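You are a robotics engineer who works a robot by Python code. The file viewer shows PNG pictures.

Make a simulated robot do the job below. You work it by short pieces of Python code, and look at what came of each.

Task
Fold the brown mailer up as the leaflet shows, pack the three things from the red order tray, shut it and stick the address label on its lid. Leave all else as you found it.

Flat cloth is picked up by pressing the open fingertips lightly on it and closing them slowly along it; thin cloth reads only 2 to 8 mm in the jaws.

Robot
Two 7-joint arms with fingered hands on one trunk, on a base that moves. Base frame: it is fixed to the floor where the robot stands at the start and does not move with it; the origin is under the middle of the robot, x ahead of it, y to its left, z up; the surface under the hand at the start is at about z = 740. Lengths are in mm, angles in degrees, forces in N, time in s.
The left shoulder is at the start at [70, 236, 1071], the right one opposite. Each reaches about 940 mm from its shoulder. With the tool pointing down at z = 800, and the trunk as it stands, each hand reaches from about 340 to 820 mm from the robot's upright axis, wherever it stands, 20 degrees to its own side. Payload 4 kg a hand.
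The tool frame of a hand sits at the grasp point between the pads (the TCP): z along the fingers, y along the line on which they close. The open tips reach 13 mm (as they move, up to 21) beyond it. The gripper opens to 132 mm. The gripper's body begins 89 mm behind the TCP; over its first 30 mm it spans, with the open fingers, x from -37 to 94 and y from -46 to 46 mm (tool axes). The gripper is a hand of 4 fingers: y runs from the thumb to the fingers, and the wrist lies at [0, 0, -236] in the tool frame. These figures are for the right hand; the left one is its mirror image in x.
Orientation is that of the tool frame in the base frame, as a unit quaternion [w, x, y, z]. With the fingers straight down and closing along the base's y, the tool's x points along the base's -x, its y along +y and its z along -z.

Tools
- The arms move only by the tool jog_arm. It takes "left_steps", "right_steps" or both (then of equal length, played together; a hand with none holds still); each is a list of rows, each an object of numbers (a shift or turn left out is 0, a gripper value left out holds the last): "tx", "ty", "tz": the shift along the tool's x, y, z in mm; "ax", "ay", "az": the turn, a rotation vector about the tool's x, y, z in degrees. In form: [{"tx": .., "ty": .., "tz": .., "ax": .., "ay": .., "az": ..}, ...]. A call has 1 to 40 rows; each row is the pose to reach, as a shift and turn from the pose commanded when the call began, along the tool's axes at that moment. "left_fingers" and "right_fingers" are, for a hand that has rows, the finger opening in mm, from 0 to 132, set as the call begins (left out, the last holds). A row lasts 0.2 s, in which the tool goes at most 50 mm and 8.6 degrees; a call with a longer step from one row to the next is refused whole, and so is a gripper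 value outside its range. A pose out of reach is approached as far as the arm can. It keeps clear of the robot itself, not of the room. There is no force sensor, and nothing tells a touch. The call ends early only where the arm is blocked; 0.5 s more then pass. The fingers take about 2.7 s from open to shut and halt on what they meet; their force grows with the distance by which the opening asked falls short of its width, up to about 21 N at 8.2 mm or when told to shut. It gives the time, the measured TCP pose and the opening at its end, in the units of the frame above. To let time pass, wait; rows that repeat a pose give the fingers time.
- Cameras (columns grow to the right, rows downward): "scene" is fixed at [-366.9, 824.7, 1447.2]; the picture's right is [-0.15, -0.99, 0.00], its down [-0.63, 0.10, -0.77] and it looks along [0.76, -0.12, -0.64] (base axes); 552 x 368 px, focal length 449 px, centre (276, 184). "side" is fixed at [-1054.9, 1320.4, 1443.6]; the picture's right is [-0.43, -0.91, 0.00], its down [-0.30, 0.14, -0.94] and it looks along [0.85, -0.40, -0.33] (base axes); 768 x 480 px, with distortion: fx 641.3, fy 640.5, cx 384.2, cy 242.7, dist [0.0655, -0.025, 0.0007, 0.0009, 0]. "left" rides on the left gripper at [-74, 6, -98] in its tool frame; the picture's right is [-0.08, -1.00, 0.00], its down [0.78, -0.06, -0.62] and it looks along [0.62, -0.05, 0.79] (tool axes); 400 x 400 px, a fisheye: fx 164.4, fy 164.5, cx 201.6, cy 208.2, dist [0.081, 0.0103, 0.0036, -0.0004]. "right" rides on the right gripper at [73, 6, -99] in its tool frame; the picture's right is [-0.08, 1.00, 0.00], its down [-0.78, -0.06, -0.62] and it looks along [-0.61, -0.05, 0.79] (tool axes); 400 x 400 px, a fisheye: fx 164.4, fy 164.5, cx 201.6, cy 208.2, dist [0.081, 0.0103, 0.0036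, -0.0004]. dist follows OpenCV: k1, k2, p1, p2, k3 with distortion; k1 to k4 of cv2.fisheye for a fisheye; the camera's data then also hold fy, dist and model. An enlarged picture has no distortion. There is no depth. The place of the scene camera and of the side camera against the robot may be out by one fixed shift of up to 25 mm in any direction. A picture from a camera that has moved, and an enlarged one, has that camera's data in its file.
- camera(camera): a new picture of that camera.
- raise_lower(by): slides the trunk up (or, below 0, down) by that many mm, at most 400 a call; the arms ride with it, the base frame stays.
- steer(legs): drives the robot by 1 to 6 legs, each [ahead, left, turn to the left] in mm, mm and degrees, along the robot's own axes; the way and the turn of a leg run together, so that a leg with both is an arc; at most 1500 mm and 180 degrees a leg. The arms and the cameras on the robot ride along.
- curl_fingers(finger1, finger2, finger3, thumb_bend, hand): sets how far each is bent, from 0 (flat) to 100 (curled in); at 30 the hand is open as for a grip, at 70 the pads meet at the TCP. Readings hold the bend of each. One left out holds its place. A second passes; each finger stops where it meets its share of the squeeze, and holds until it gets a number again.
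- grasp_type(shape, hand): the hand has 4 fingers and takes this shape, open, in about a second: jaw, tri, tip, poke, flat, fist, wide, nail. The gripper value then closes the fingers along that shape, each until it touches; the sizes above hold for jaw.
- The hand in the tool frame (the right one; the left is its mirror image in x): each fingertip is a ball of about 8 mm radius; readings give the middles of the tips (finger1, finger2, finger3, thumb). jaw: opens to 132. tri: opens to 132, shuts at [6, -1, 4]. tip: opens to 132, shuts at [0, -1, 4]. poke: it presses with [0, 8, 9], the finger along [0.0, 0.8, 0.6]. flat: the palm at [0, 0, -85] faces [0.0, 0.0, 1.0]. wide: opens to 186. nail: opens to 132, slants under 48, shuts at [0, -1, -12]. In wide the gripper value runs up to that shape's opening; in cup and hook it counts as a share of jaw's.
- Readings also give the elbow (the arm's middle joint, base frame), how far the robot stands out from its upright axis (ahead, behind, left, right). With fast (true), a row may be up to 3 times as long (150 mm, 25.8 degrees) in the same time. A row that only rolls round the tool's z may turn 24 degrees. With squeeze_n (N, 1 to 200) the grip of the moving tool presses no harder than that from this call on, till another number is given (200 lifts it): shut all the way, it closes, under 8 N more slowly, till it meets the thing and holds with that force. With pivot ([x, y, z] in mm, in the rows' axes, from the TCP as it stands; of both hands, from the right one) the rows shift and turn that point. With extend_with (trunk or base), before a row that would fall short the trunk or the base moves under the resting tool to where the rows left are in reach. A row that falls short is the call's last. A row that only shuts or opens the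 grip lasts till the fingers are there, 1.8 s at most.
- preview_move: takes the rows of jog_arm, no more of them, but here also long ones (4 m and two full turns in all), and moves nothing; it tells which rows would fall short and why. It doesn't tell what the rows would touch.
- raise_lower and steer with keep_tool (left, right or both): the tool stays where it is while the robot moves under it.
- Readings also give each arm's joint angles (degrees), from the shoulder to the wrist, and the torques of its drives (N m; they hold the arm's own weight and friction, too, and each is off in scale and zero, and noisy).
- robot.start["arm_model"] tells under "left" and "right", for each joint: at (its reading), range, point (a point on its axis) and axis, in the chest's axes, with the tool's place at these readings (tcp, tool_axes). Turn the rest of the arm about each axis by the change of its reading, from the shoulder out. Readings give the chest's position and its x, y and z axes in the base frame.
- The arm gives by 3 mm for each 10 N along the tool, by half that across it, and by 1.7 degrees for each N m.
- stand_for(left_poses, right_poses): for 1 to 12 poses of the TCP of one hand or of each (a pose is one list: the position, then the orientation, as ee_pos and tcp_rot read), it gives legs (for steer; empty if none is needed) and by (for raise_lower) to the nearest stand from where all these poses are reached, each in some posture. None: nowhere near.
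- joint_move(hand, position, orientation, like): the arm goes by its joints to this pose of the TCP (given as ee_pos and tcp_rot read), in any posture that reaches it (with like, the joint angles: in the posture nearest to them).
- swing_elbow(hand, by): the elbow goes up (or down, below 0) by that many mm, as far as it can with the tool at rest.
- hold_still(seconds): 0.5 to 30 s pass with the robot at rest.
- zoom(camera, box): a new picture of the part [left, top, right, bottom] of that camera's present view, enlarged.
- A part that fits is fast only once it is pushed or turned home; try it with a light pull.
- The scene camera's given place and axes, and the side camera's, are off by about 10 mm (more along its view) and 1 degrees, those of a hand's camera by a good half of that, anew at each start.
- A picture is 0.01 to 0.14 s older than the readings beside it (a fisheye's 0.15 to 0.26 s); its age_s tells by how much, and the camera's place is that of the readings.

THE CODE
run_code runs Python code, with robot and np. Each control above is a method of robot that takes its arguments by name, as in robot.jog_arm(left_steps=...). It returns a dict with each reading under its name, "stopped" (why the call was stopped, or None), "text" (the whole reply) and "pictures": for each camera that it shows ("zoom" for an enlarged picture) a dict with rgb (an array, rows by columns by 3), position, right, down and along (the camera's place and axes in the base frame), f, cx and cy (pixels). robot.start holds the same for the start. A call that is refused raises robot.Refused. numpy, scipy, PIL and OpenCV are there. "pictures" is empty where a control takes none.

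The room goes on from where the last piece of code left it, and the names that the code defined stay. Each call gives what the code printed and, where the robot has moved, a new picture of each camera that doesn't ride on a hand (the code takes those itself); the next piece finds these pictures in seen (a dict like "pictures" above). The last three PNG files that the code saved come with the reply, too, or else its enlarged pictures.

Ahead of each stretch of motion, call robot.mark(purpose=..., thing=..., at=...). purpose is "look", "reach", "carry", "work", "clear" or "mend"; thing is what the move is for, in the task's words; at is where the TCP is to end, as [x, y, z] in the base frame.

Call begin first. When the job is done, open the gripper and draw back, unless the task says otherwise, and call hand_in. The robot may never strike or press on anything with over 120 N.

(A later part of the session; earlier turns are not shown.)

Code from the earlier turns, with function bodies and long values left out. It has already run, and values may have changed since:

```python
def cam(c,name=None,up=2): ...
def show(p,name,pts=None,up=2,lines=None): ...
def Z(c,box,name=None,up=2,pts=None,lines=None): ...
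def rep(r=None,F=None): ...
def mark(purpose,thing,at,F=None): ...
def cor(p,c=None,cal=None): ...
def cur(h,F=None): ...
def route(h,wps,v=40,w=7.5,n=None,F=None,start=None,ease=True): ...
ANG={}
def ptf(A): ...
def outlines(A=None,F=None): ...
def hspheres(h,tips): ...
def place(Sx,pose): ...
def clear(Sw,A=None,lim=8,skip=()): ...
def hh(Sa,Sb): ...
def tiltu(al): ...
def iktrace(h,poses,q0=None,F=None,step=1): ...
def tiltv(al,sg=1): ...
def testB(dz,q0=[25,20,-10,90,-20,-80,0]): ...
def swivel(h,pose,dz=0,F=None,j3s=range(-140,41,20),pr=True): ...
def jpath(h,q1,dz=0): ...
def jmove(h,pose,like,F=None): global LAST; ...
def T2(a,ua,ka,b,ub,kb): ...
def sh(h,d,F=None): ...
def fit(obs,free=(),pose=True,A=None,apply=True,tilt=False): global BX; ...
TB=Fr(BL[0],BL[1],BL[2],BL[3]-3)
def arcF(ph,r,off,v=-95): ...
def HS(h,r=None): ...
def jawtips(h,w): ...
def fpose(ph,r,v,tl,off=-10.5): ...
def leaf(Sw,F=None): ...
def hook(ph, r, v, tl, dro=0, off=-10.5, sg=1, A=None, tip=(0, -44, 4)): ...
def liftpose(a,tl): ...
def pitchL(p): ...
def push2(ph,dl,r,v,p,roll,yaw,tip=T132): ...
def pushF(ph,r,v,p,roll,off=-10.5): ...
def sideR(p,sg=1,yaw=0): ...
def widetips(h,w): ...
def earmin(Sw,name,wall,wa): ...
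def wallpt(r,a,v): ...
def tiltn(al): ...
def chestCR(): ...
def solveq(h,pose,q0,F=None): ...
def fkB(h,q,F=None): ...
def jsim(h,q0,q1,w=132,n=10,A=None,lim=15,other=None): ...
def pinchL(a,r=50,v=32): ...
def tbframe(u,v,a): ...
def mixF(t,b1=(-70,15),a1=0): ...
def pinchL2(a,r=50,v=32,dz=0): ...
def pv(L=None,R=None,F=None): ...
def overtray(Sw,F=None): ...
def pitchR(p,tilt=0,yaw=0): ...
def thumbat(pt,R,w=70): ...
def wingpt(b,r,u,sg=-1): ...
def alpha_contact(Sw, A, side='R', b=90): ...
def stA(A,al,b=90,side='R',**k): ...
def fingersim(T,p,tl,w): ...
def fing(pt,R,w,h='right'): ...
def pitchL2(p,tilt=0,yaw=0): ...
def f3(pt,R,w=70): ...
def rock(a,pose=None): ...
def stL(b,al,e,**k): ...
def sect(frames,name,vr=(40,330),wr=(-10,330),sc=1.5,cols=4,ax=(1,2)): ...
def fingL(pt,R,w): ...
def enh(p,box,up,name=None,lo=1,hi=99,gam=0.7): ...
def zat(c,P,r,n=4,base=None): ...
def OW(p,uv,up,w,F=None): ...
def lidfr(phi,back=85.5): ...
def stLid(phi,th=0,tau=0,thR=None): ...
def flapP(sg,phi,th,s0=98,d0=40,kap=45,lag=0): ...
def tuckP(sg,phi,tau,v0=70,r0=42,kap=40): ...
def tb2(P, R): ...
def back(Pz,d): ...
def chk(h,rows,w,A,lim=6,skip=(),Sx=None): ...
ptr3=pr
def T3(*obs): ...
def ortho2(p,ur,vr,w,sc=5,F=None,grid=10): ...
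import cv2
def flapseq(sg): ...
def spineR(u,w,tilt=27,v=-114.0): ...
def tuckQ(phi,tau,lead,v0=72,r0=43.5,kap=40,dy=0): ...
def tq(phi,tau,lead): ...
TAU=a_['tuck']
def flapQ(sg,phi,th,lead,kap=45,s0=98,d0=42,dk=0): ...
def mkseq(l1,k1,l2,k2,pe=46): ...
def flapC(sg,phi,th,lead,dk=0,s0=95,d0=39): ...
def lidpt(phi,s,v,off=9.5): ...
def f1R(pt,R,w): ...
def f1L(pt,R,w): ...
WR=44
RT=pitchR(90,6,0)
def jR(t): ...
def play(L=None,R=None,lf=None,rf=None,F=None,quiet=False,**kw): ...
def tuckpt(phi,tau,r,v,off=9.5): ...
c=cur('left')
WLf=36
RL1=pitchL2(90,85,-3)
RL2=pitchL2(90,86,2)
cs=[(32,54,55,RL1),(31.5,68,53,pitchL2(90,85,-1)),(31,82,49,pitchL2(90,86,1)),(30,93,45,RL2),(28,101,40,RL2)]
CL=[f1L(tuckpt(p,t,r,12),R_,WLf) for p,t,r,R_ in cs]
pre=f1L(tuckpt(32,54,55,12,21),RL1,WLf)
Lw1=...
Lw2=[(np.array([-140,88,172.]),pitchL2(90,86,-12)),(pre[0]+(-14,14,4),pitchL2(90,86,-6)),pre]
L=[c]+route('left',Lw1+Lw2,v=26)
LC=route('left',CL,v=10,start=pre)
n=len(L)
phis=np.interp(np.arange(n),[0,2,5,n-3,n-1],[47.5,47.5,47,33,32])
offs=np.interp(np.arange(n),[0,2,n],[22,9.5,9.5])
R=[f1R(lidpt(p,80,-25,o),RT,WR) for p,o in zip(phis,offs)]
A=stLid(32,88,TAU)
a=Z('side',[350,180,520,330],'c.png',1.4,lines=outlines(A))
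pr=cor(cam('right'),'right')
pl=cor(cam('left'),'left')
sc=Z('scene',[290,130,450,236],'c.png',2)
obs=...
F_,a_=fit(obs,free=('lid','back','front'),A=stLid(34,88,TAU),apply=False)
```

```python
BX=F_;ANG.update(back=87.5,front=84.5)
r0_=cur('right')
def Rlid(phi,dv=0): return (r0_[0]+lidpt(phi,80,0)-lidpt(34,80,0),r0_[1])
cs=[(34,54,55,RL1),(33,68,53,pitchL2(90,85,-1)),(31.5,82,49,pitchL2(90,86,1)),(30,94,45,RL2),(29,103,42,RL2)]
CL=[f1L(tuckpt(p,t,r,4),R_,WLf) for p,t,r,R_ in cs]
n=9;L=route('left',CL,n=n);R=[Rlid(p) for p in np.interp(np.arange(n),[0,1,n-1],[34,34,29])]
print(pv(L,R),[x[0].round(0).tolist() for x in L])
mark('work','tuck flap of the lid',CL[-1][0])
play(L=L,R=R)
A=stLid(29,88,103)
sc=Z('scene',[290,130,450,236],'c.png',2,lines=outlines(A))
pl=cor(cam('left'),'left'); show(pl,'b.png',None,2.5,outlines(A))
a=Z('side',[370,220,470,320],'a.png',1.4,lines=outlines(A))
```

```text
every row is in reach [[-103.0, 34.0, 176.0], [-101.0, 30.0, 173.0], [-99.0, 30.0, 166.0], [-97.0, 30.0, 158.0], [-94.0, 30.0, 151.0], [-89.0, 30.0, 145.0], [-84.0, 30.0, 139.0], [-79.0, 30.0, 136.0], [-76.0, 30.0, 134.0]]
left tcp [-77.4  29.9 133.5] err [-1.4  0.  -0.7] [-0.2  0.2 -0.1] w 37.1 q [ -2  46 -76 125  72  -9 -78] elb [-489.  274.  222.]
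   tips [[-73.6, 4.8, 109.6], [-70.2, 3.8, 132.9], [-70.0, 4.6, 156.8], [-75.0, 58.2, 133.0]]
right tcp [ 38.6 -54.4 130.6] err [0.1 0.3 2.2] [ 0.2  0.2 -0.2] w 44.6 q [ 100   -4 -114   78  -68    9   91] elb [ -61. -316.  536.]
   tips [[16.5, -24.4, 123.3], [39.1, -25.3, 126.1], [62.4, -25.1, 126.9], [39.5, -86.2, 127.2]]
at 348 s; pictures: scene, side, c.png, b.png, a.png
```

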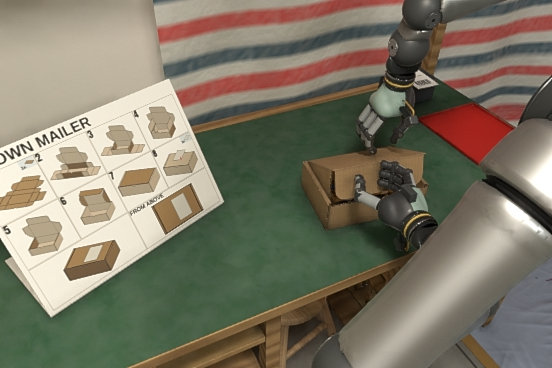

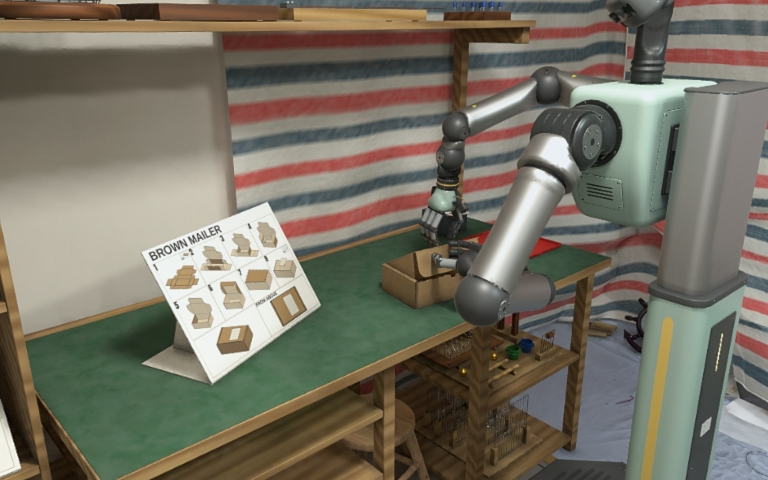

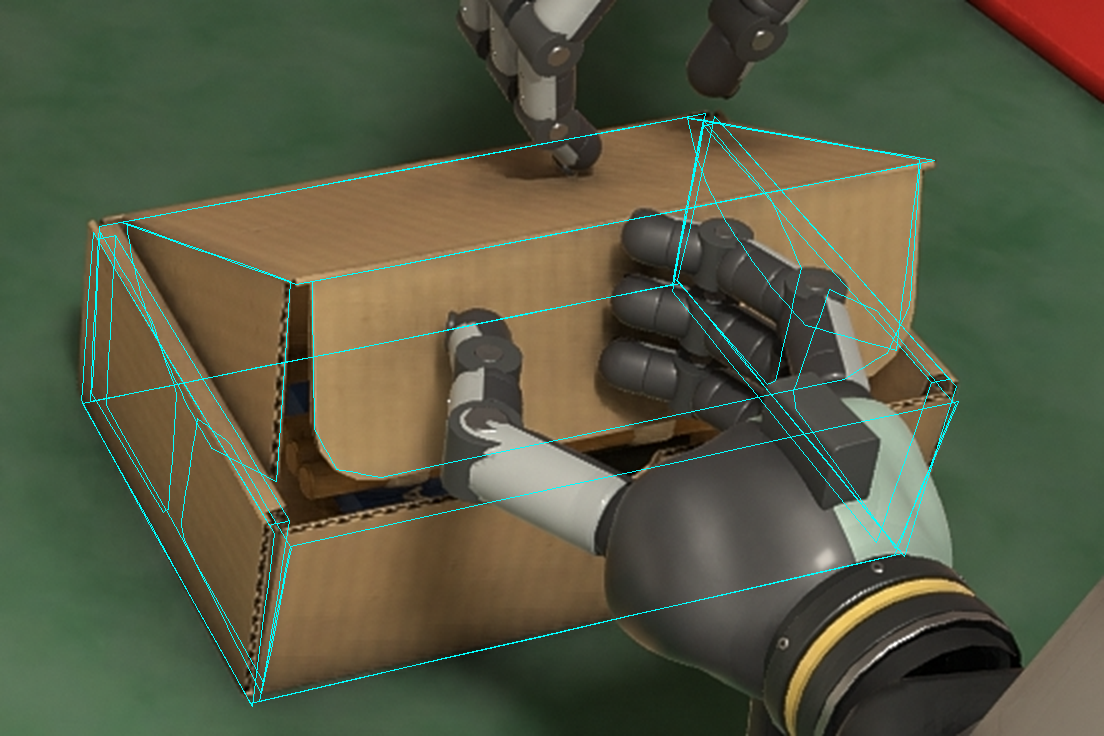

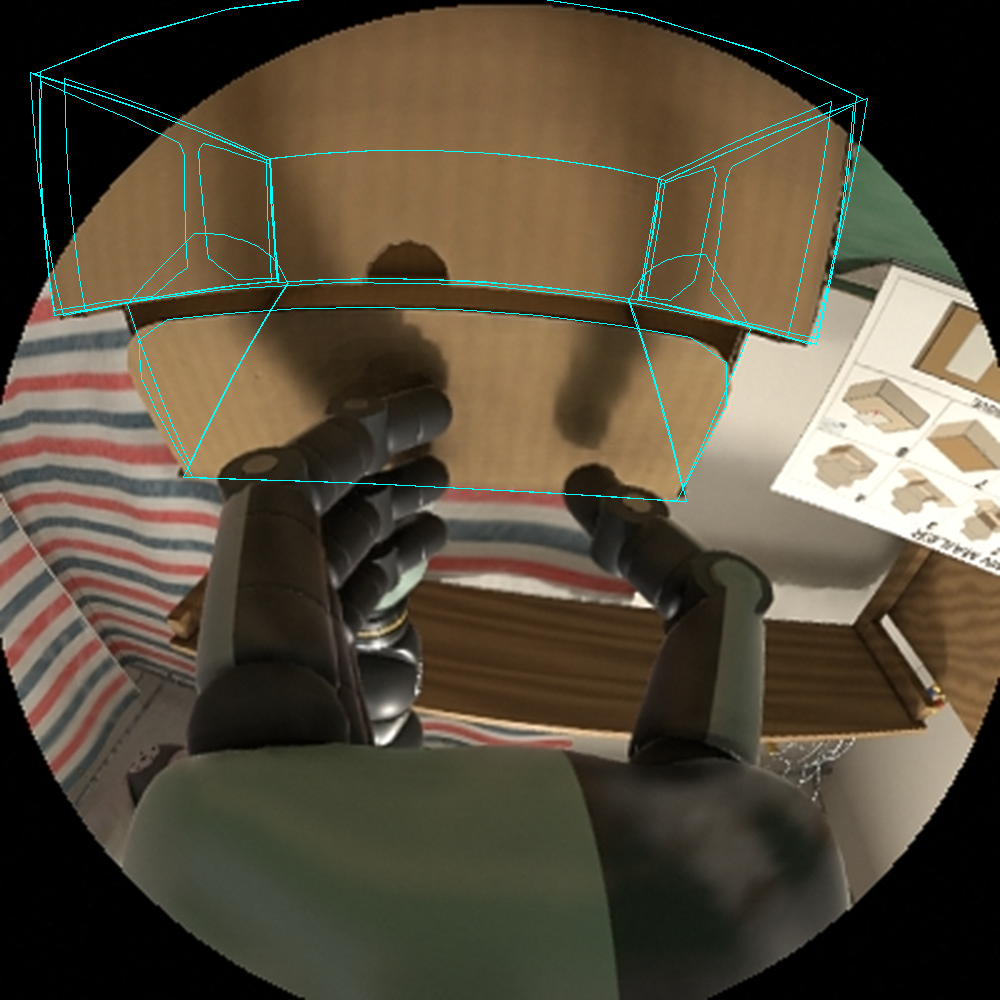

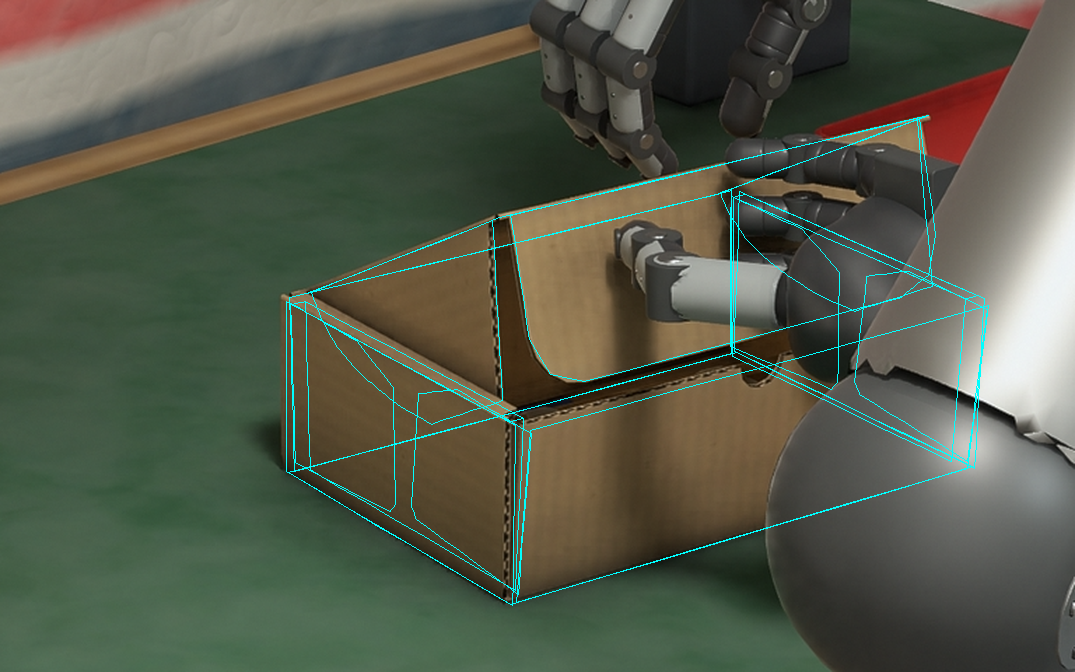

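```python
l0=cur('left');n=5
L=route('left',[(l0[0]+(0.5,0,-5.5),l0[1]),(l0[0]+(0.5,0,-12),l0[1])],n=n)
R=route('right',[Rlid(24),Rlid(18.5)],n=n)
print(pv(L,R))
mark('work','lid of the mailer',R[-1][0])
play(L=L,R=R)
A=stLid(19,88,102)
sc=Z('scene',[290,130,450,236],'c.png',2,lines=outlines(A))
pl=cor(cam('left'),'left'); show(pl,'b.png',None,2)
a=Z('side',[370,220,470,320],'a.png',1.4)
```

```text
every row is in reach
left tcp [-77.8  30.  120.7] err [-2.2  0.2 -1.5] [-0.   0.5 -0.3] w 37.0 q [ -2  45 -76 123  71  -9 -76] elb [-490.  273.  220.]
   tips [[-73.1, 4.4, 96.9], [-70.6, 3.9, 119.9], [-70.4, 4.6, 143.9], [-75.3, 58.3, 120.3]]
right tcp [ 32.7 -54.8 117.7] err [ 1.6 -0.1  2. ] [ 0.6  0.3 -0.5] w 44.3 q [  99   -4 -114   79  -67    7   92] elb [ -63. -319.  529.]
   tips [[10.7, -24.7, 110.6], [33.3, -25.6, 113.4], [56.7, -25.6, 114.2], [33.4, -86.6, 114.1]]
at 350 s; pictures: scene, side, c.png, b.png, a.png
```

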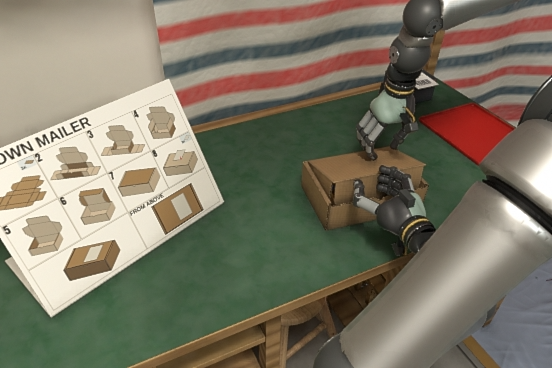

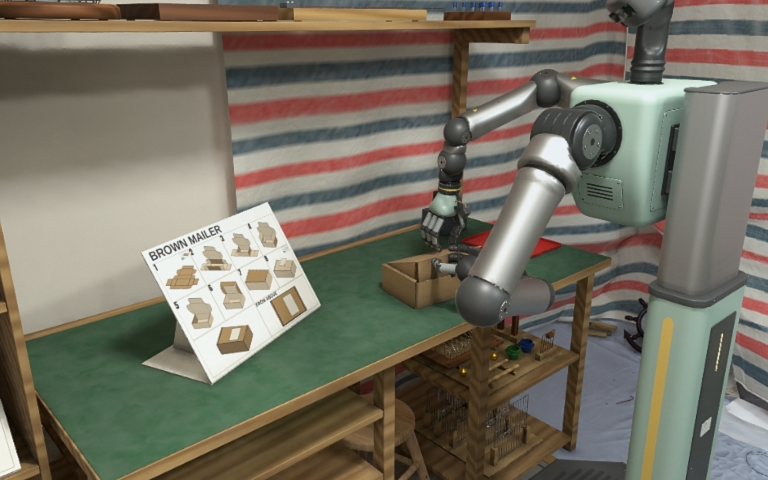

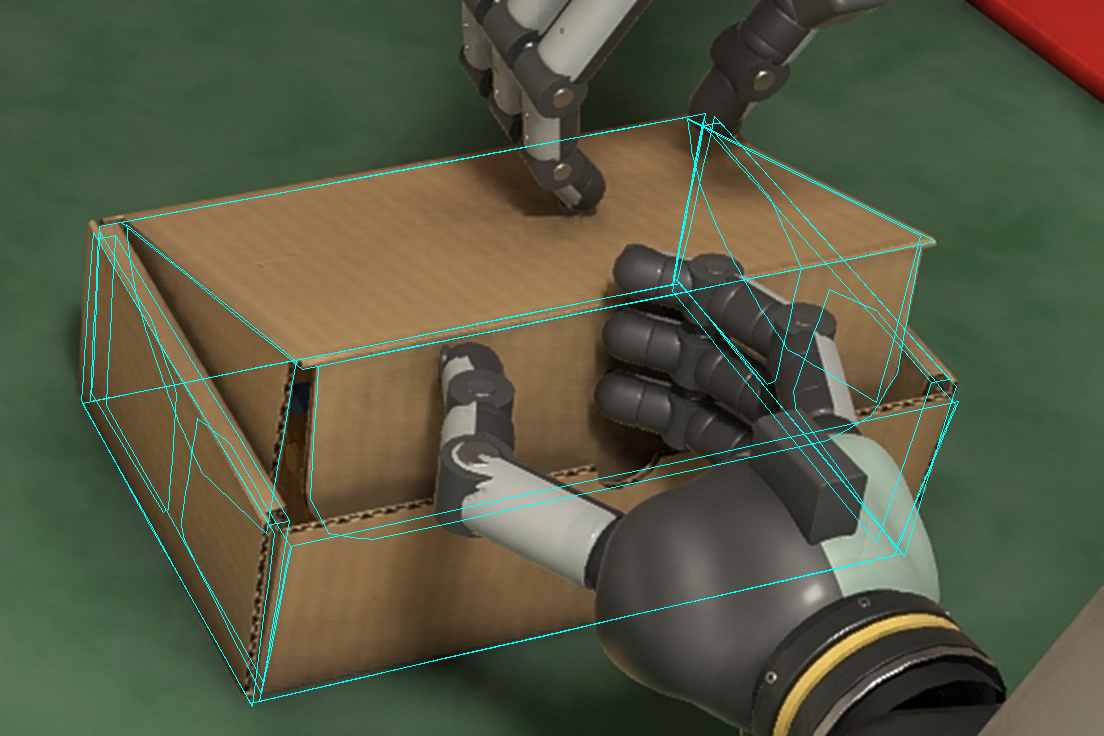

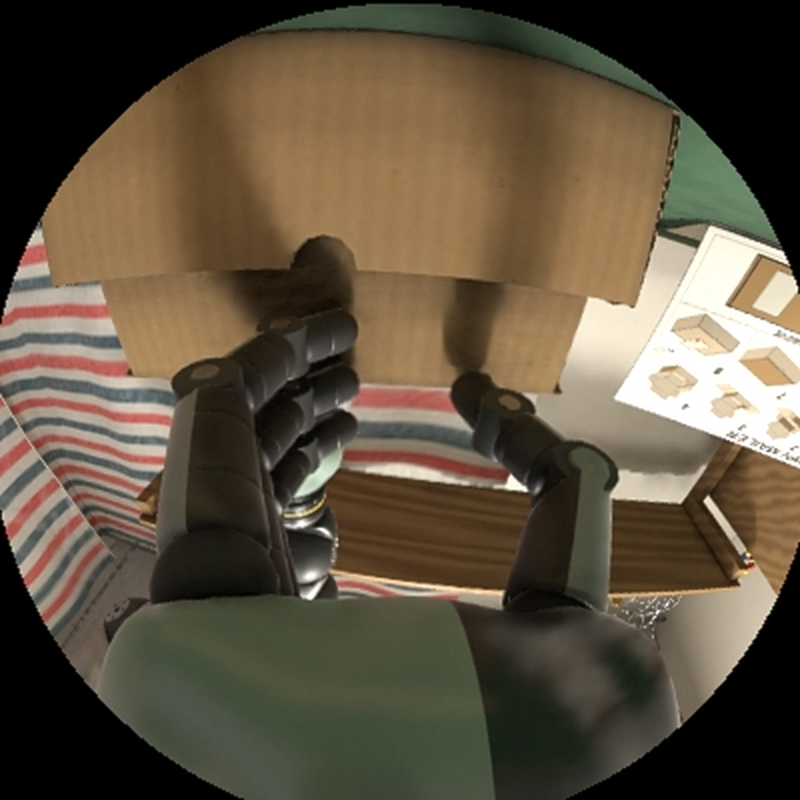

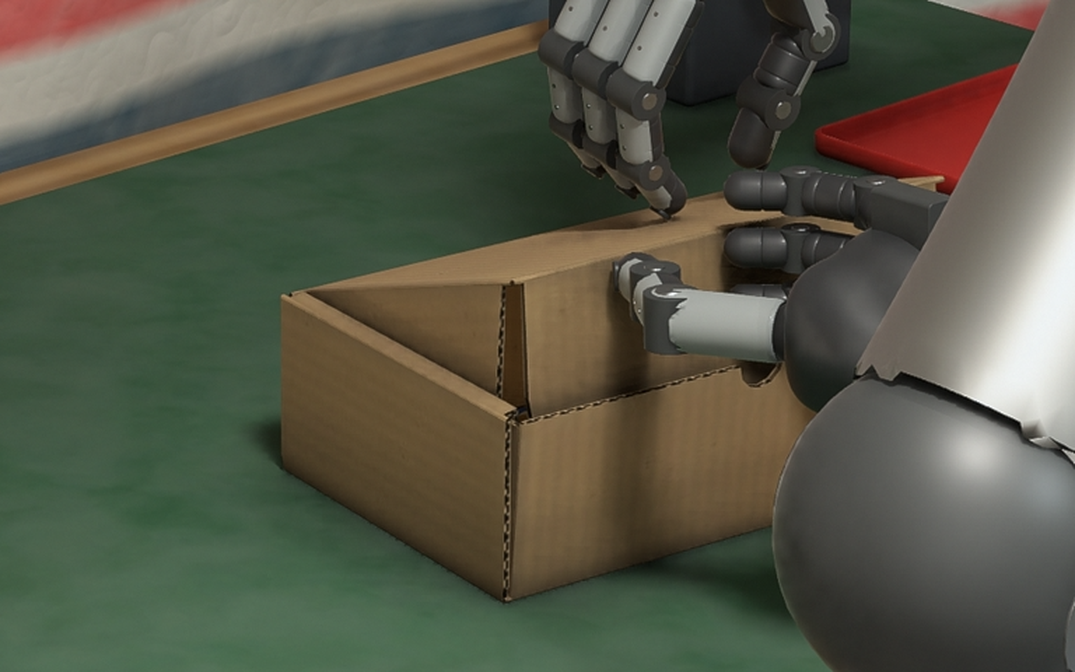

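```python
l0=cur('left');n=8
L=route('left',[(l0[0]+(-22,2,1),l0[1]),(l0[0]+(-55,40,10),pitchL2(90,86,-8))],n=n)
R=route('right',[Rlid(10),(Rlid(-3.5)[0]+(0,0,0),pitchR(90,5,0))],n=n)
print(pv(L,R),R[-1][0])
mark('work','lid of the mailer (press shut)',R[-1][0])
play(L=L,R=R)
A=stLid(0,88,88)
sc=Z('scene',[290,130,450,236],'c.png',2)
pr=cor(cam('right'),'right'); show(pr,'b.png',None,2.5)
a=Z('side',[370,220,470,320],'a.png',1.4)
```

```text
every row is in reach [ 23.46 -54.69  85.92]
left tcp [-130.6   71.   131.5] err [-0.   1.1 -0.7] [-0.1  0.3  0.2] w 37.2 q [ -9  63 -74 128  65   1 -65] elb [-519.  340.  302.]
   tips [[-131.2, 45.0, 107.5], [-127.8, 44.0, 130.8], [-127.5, 44.8, 154.8], [-123.5, 98.5, 131.0]]
right tcp [ 21.9 -54.7  89.1] err [-1.6 -0.1  3.2] [ 0.4  0.5 -0.1] w 44.3 q [  96   -4 -115   78  -65    6   91] elb [ -61. -317.  510.]
   tips [[-0.4, -24.7, 82.4], [22.3, -25.6, 84.6], [45.7, -25.5, 85.0], [22.7, -86.5, 85.6]]
at 352 s; pictures: scene, side, c.png, b.png, a.png
```

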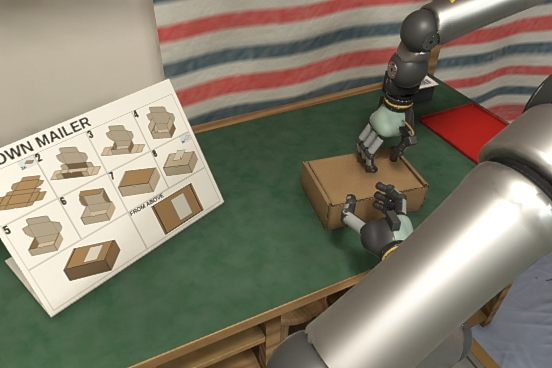

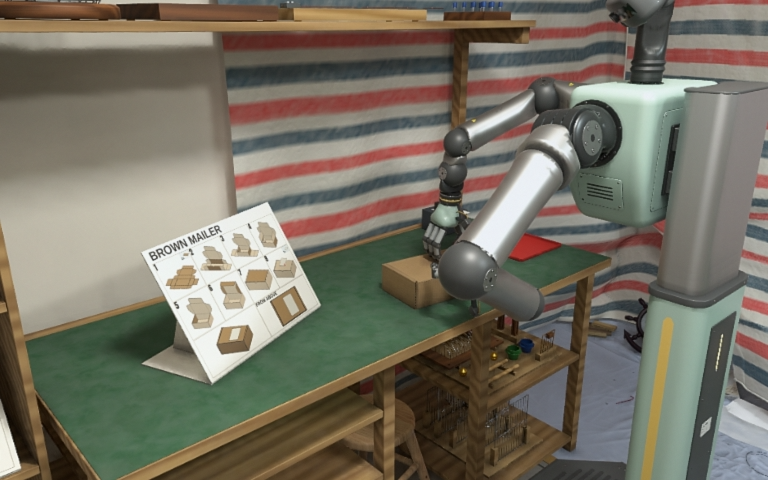

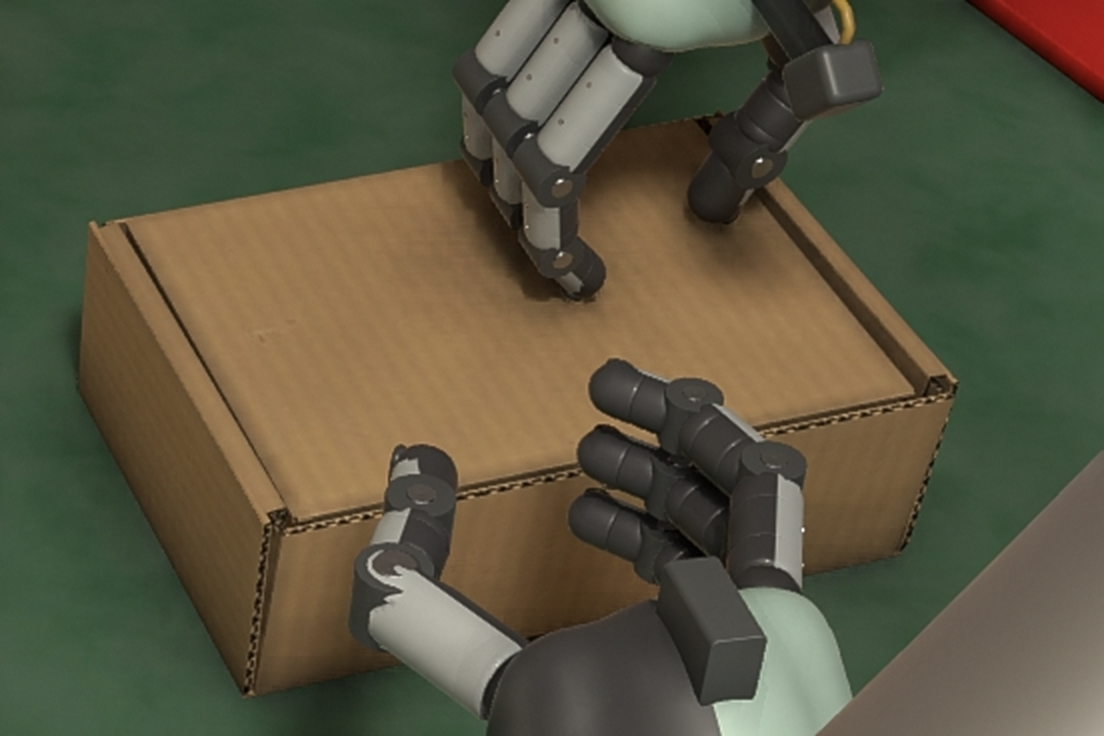

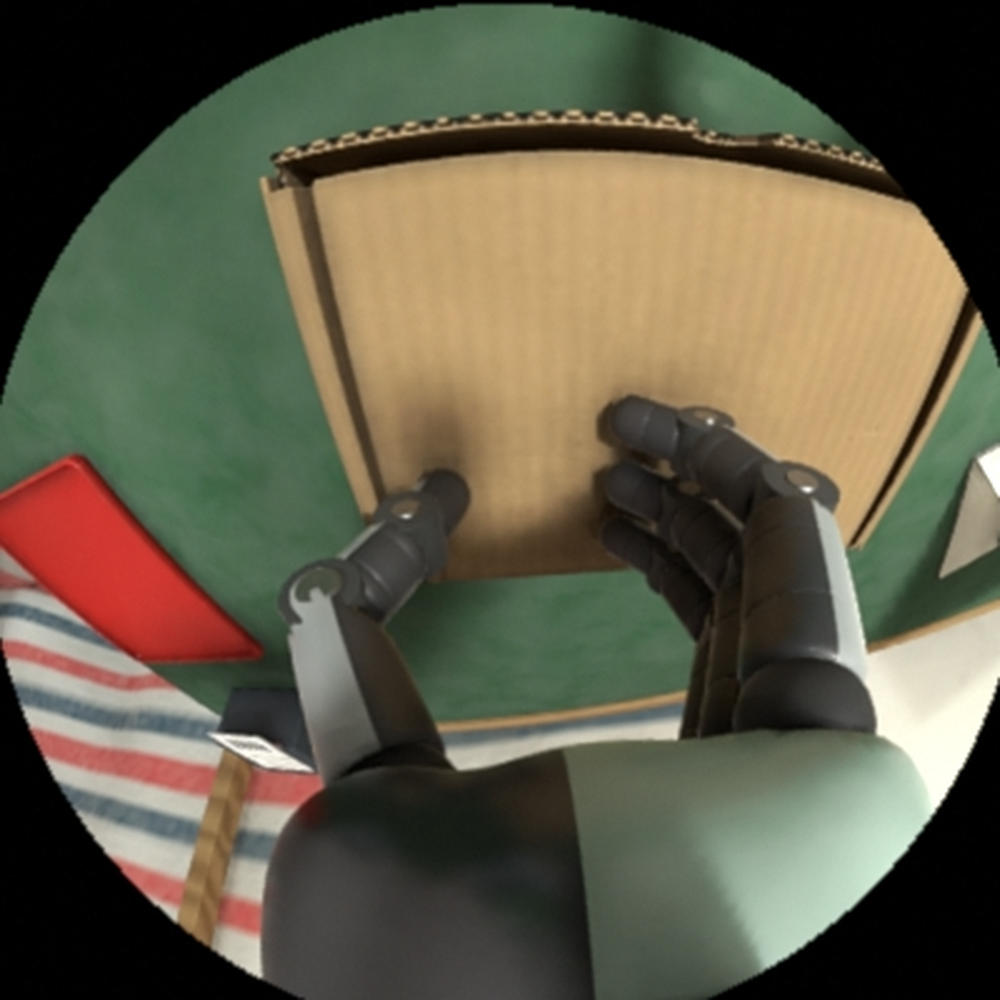

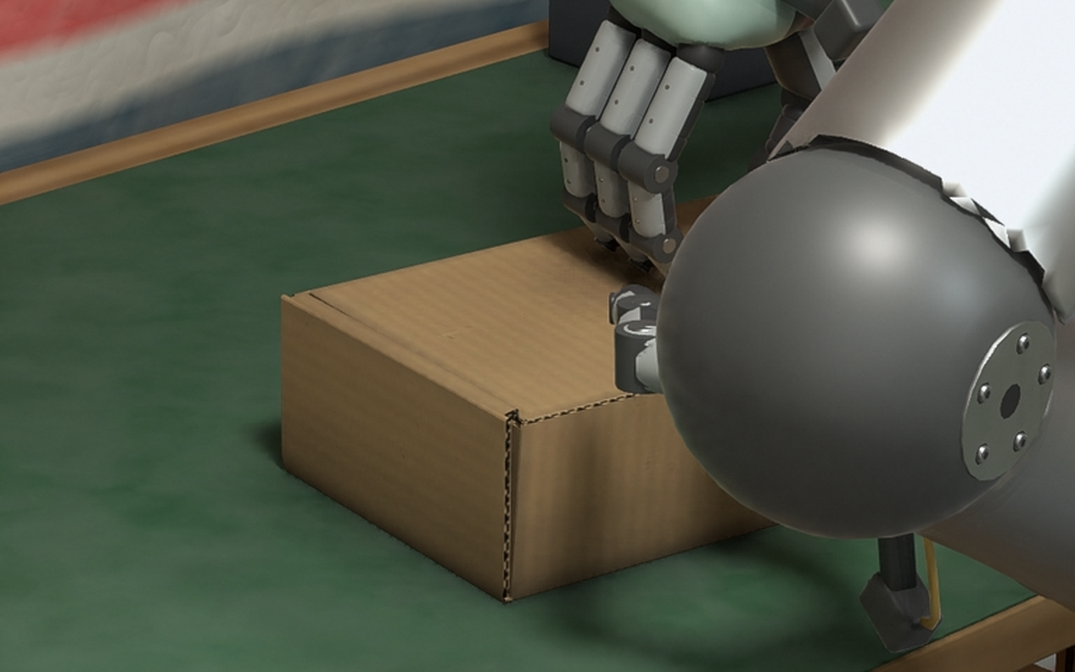

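```python
l1=Z('scene',[140,172,222,250],'a.png',2.2)
l2=Z('scene',[145,128,215,186],'b.png',2.2)
l3=Z('side',[255,280,320,335],'c.png',1.6)
```

```text
at 352 s; pictures: a.png, b.png, c.png
```

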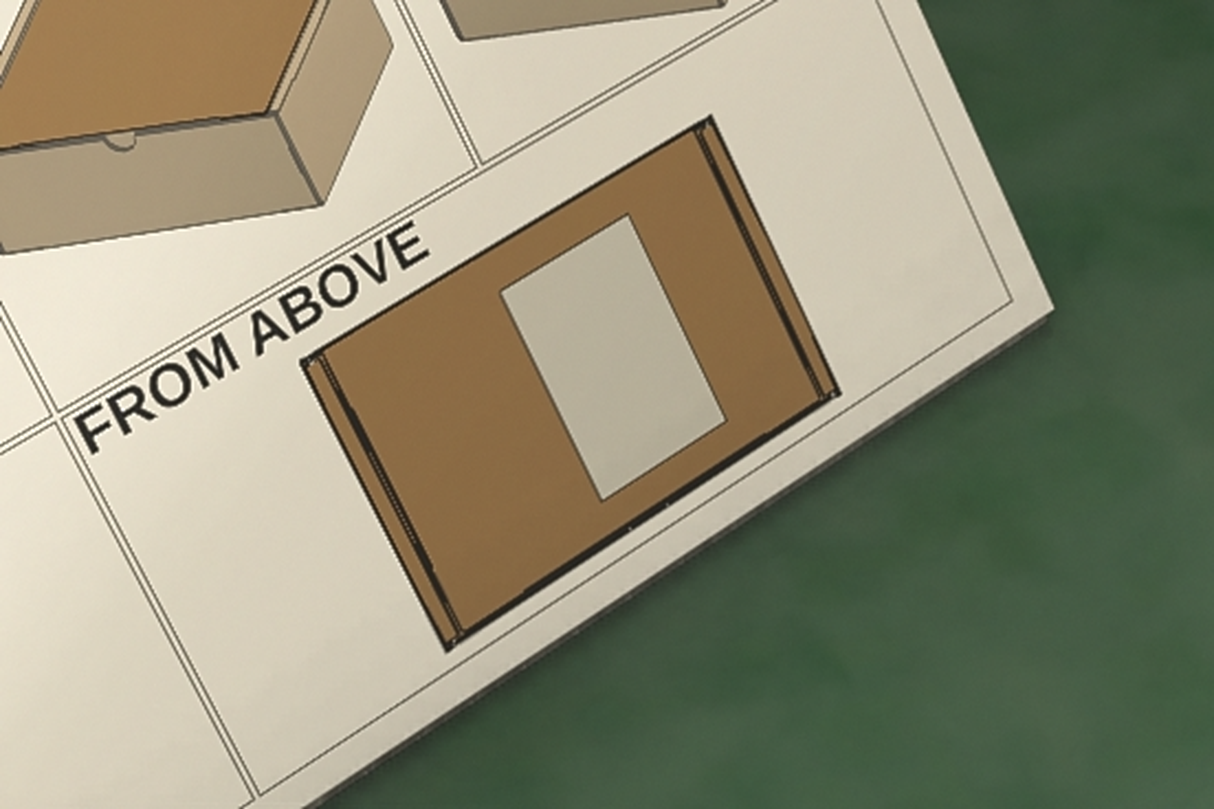

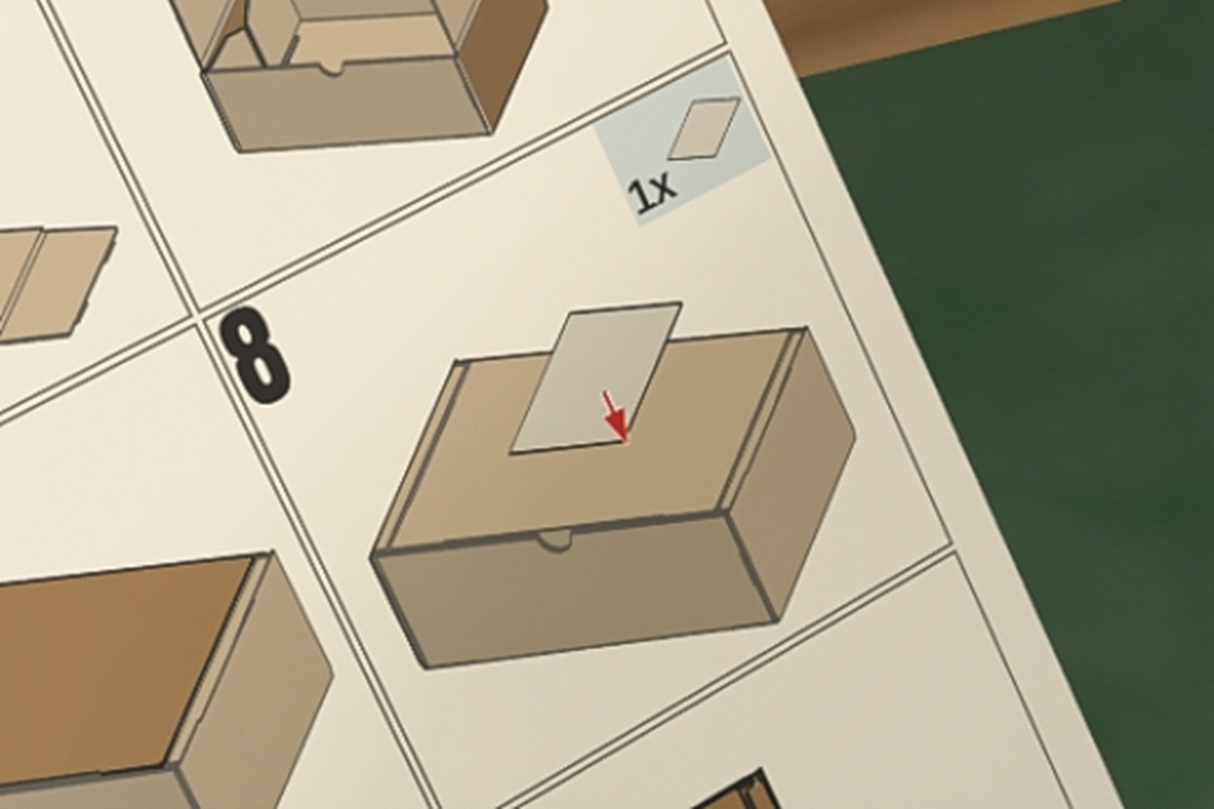

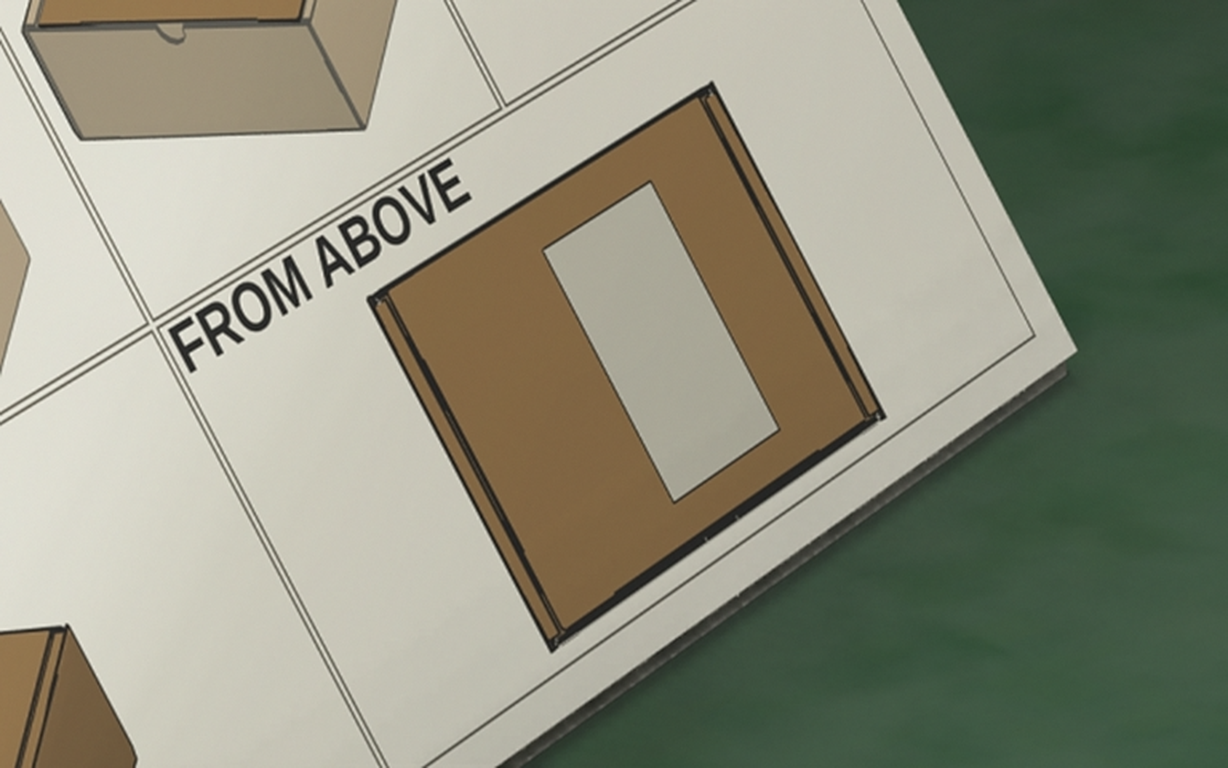

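```python
dst=np.float32([[77.5,119.3],[77.5,-119.3],[-77.5,-119.3],[-77.5,119.3]])
for src,lab in (([[302,361],[711,116],[840,394],[446,651]],[[501,291],[628,214],[727,420],[602,501]]),([[368,299],[712,83],[885,417],[552,651]],[[543,249],[651,181],[780,430],[675,503]])):
    Hm=cv2.getPerspectiveTransform(np.float32(src),dst);q=cv2.perspectiveTransform(np.float32([lab]),Hm)[0];print(q.round(1).tolist(),q.mean(0).round(1))
zl=zat('right',TB.w((300,-350,65)),26,n=2);show(zl,'a.png',None,2.5)
zl2=zat('left',TB.w((300,-350,65)),30,n=2);show(zl2,'b.png',None,2.5)
show(ptr3,'c.png',None,3)
```

```text
[[57.0, 17.399999618530273], [57.0, -57.900001525878906], [-57.099998474121094, -58.70000076293945], [-57.20000076293945, 17.5]] [ -0.  -20.4]
[[57.20000076293945, 17.399999618530273], [56.900001525878906, -58.29999923706055], [-57.0, -58.20000076293945], [-57.099998474121094, 17.600000381469727]] [  0.  -20.4]
at 352 s; pictures: a.png, b.png, c.png
```

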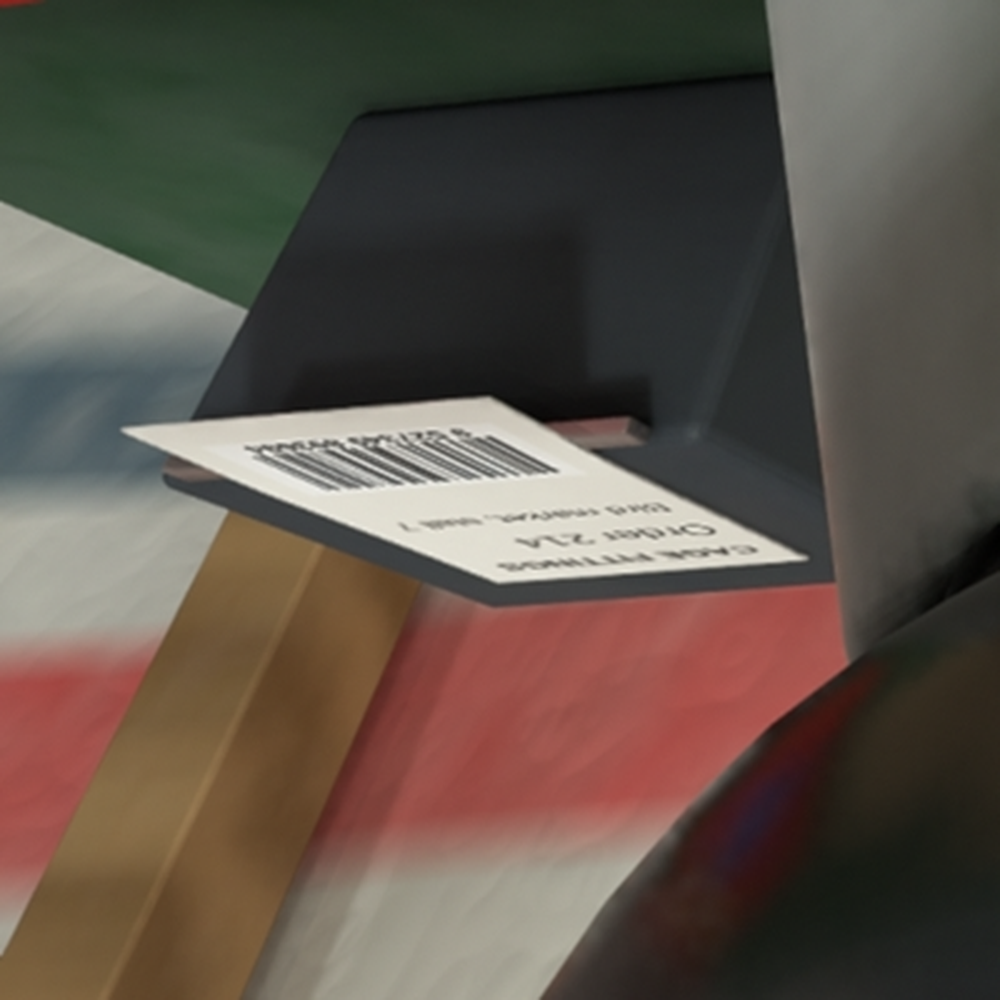

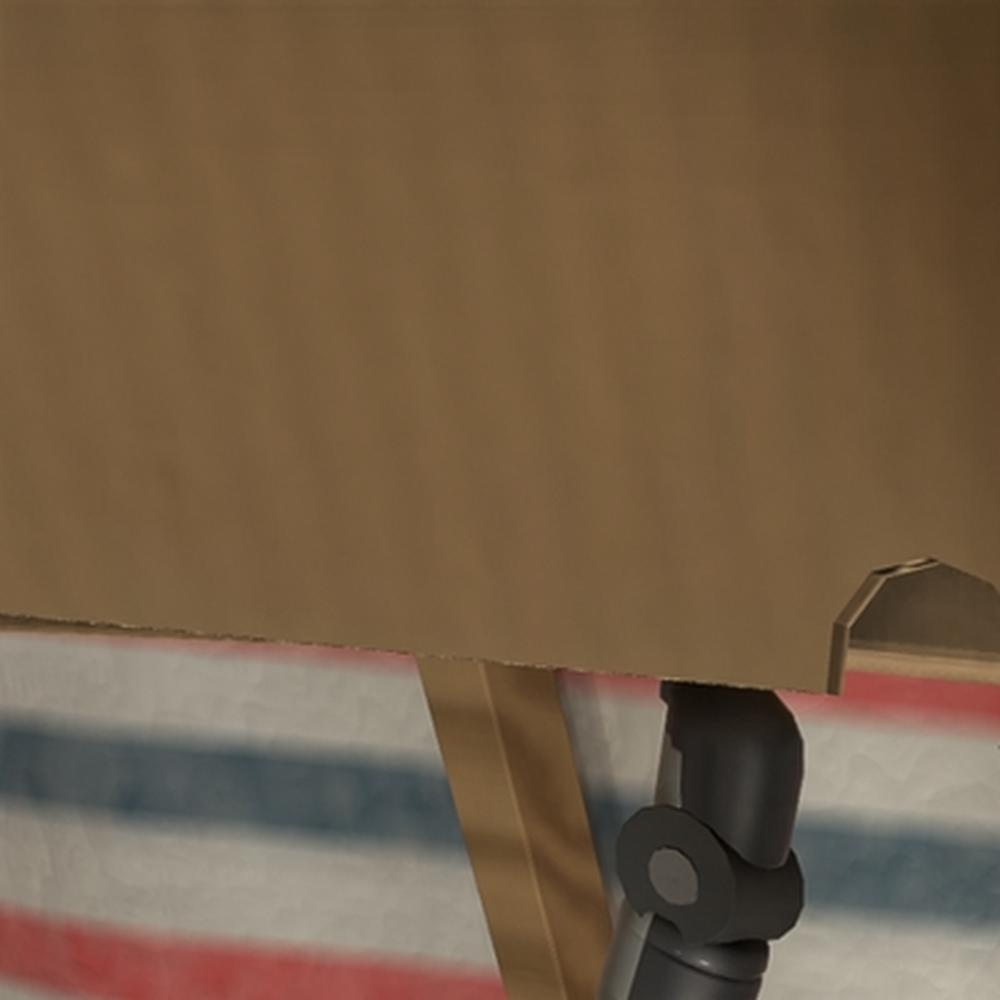

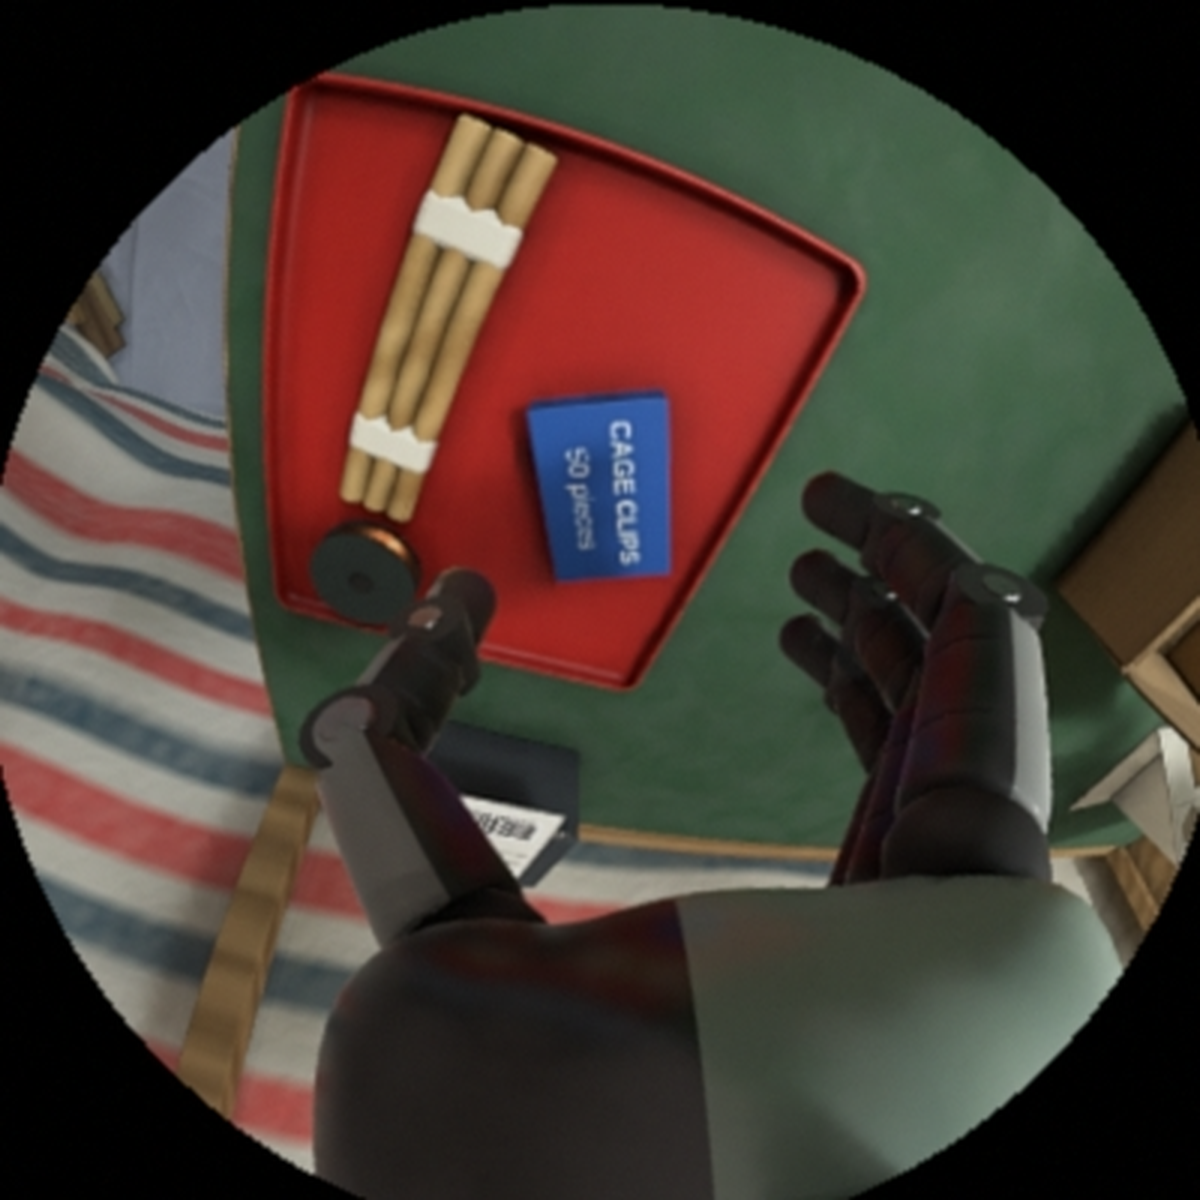

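```python
import inspect
Z('scene',[290,40,490,236],'c.png',1.5)
Z('side',[370,180,510,320],'a.png',1.4)
rep()
```

```text
left tcp [-130.6   71.   131.5] err [-0.   1.1 -0.7] [-0.1  0.3  0.2] w 37.2 q [ -9  63 -74 128  65   1 -65] elb [-519.  340.  302.]
   tips [[-131.2, 45.0, 107.5], [-127.8, 44.0, 130.8], [-127.5, 44.8, 154.8], [-123.5, 98.5, 131.0]]
right tcp [ 21.9 -54.7  89.1] err [-1.6 -0.1  3.2] [ 0.4  0.5 -0.1] w 44.3 q [  96   -4 -115   78  -65    6   91] elb [ -61. -317.  510.]
   tips [[-0.4, -24.7, 82.4], [22.3, -25.6, 84.6], [45.7, -25.5, 85.0], [22.7, -86.5, 85.6]]
at 352 s; pictures: c.png, a.png
```

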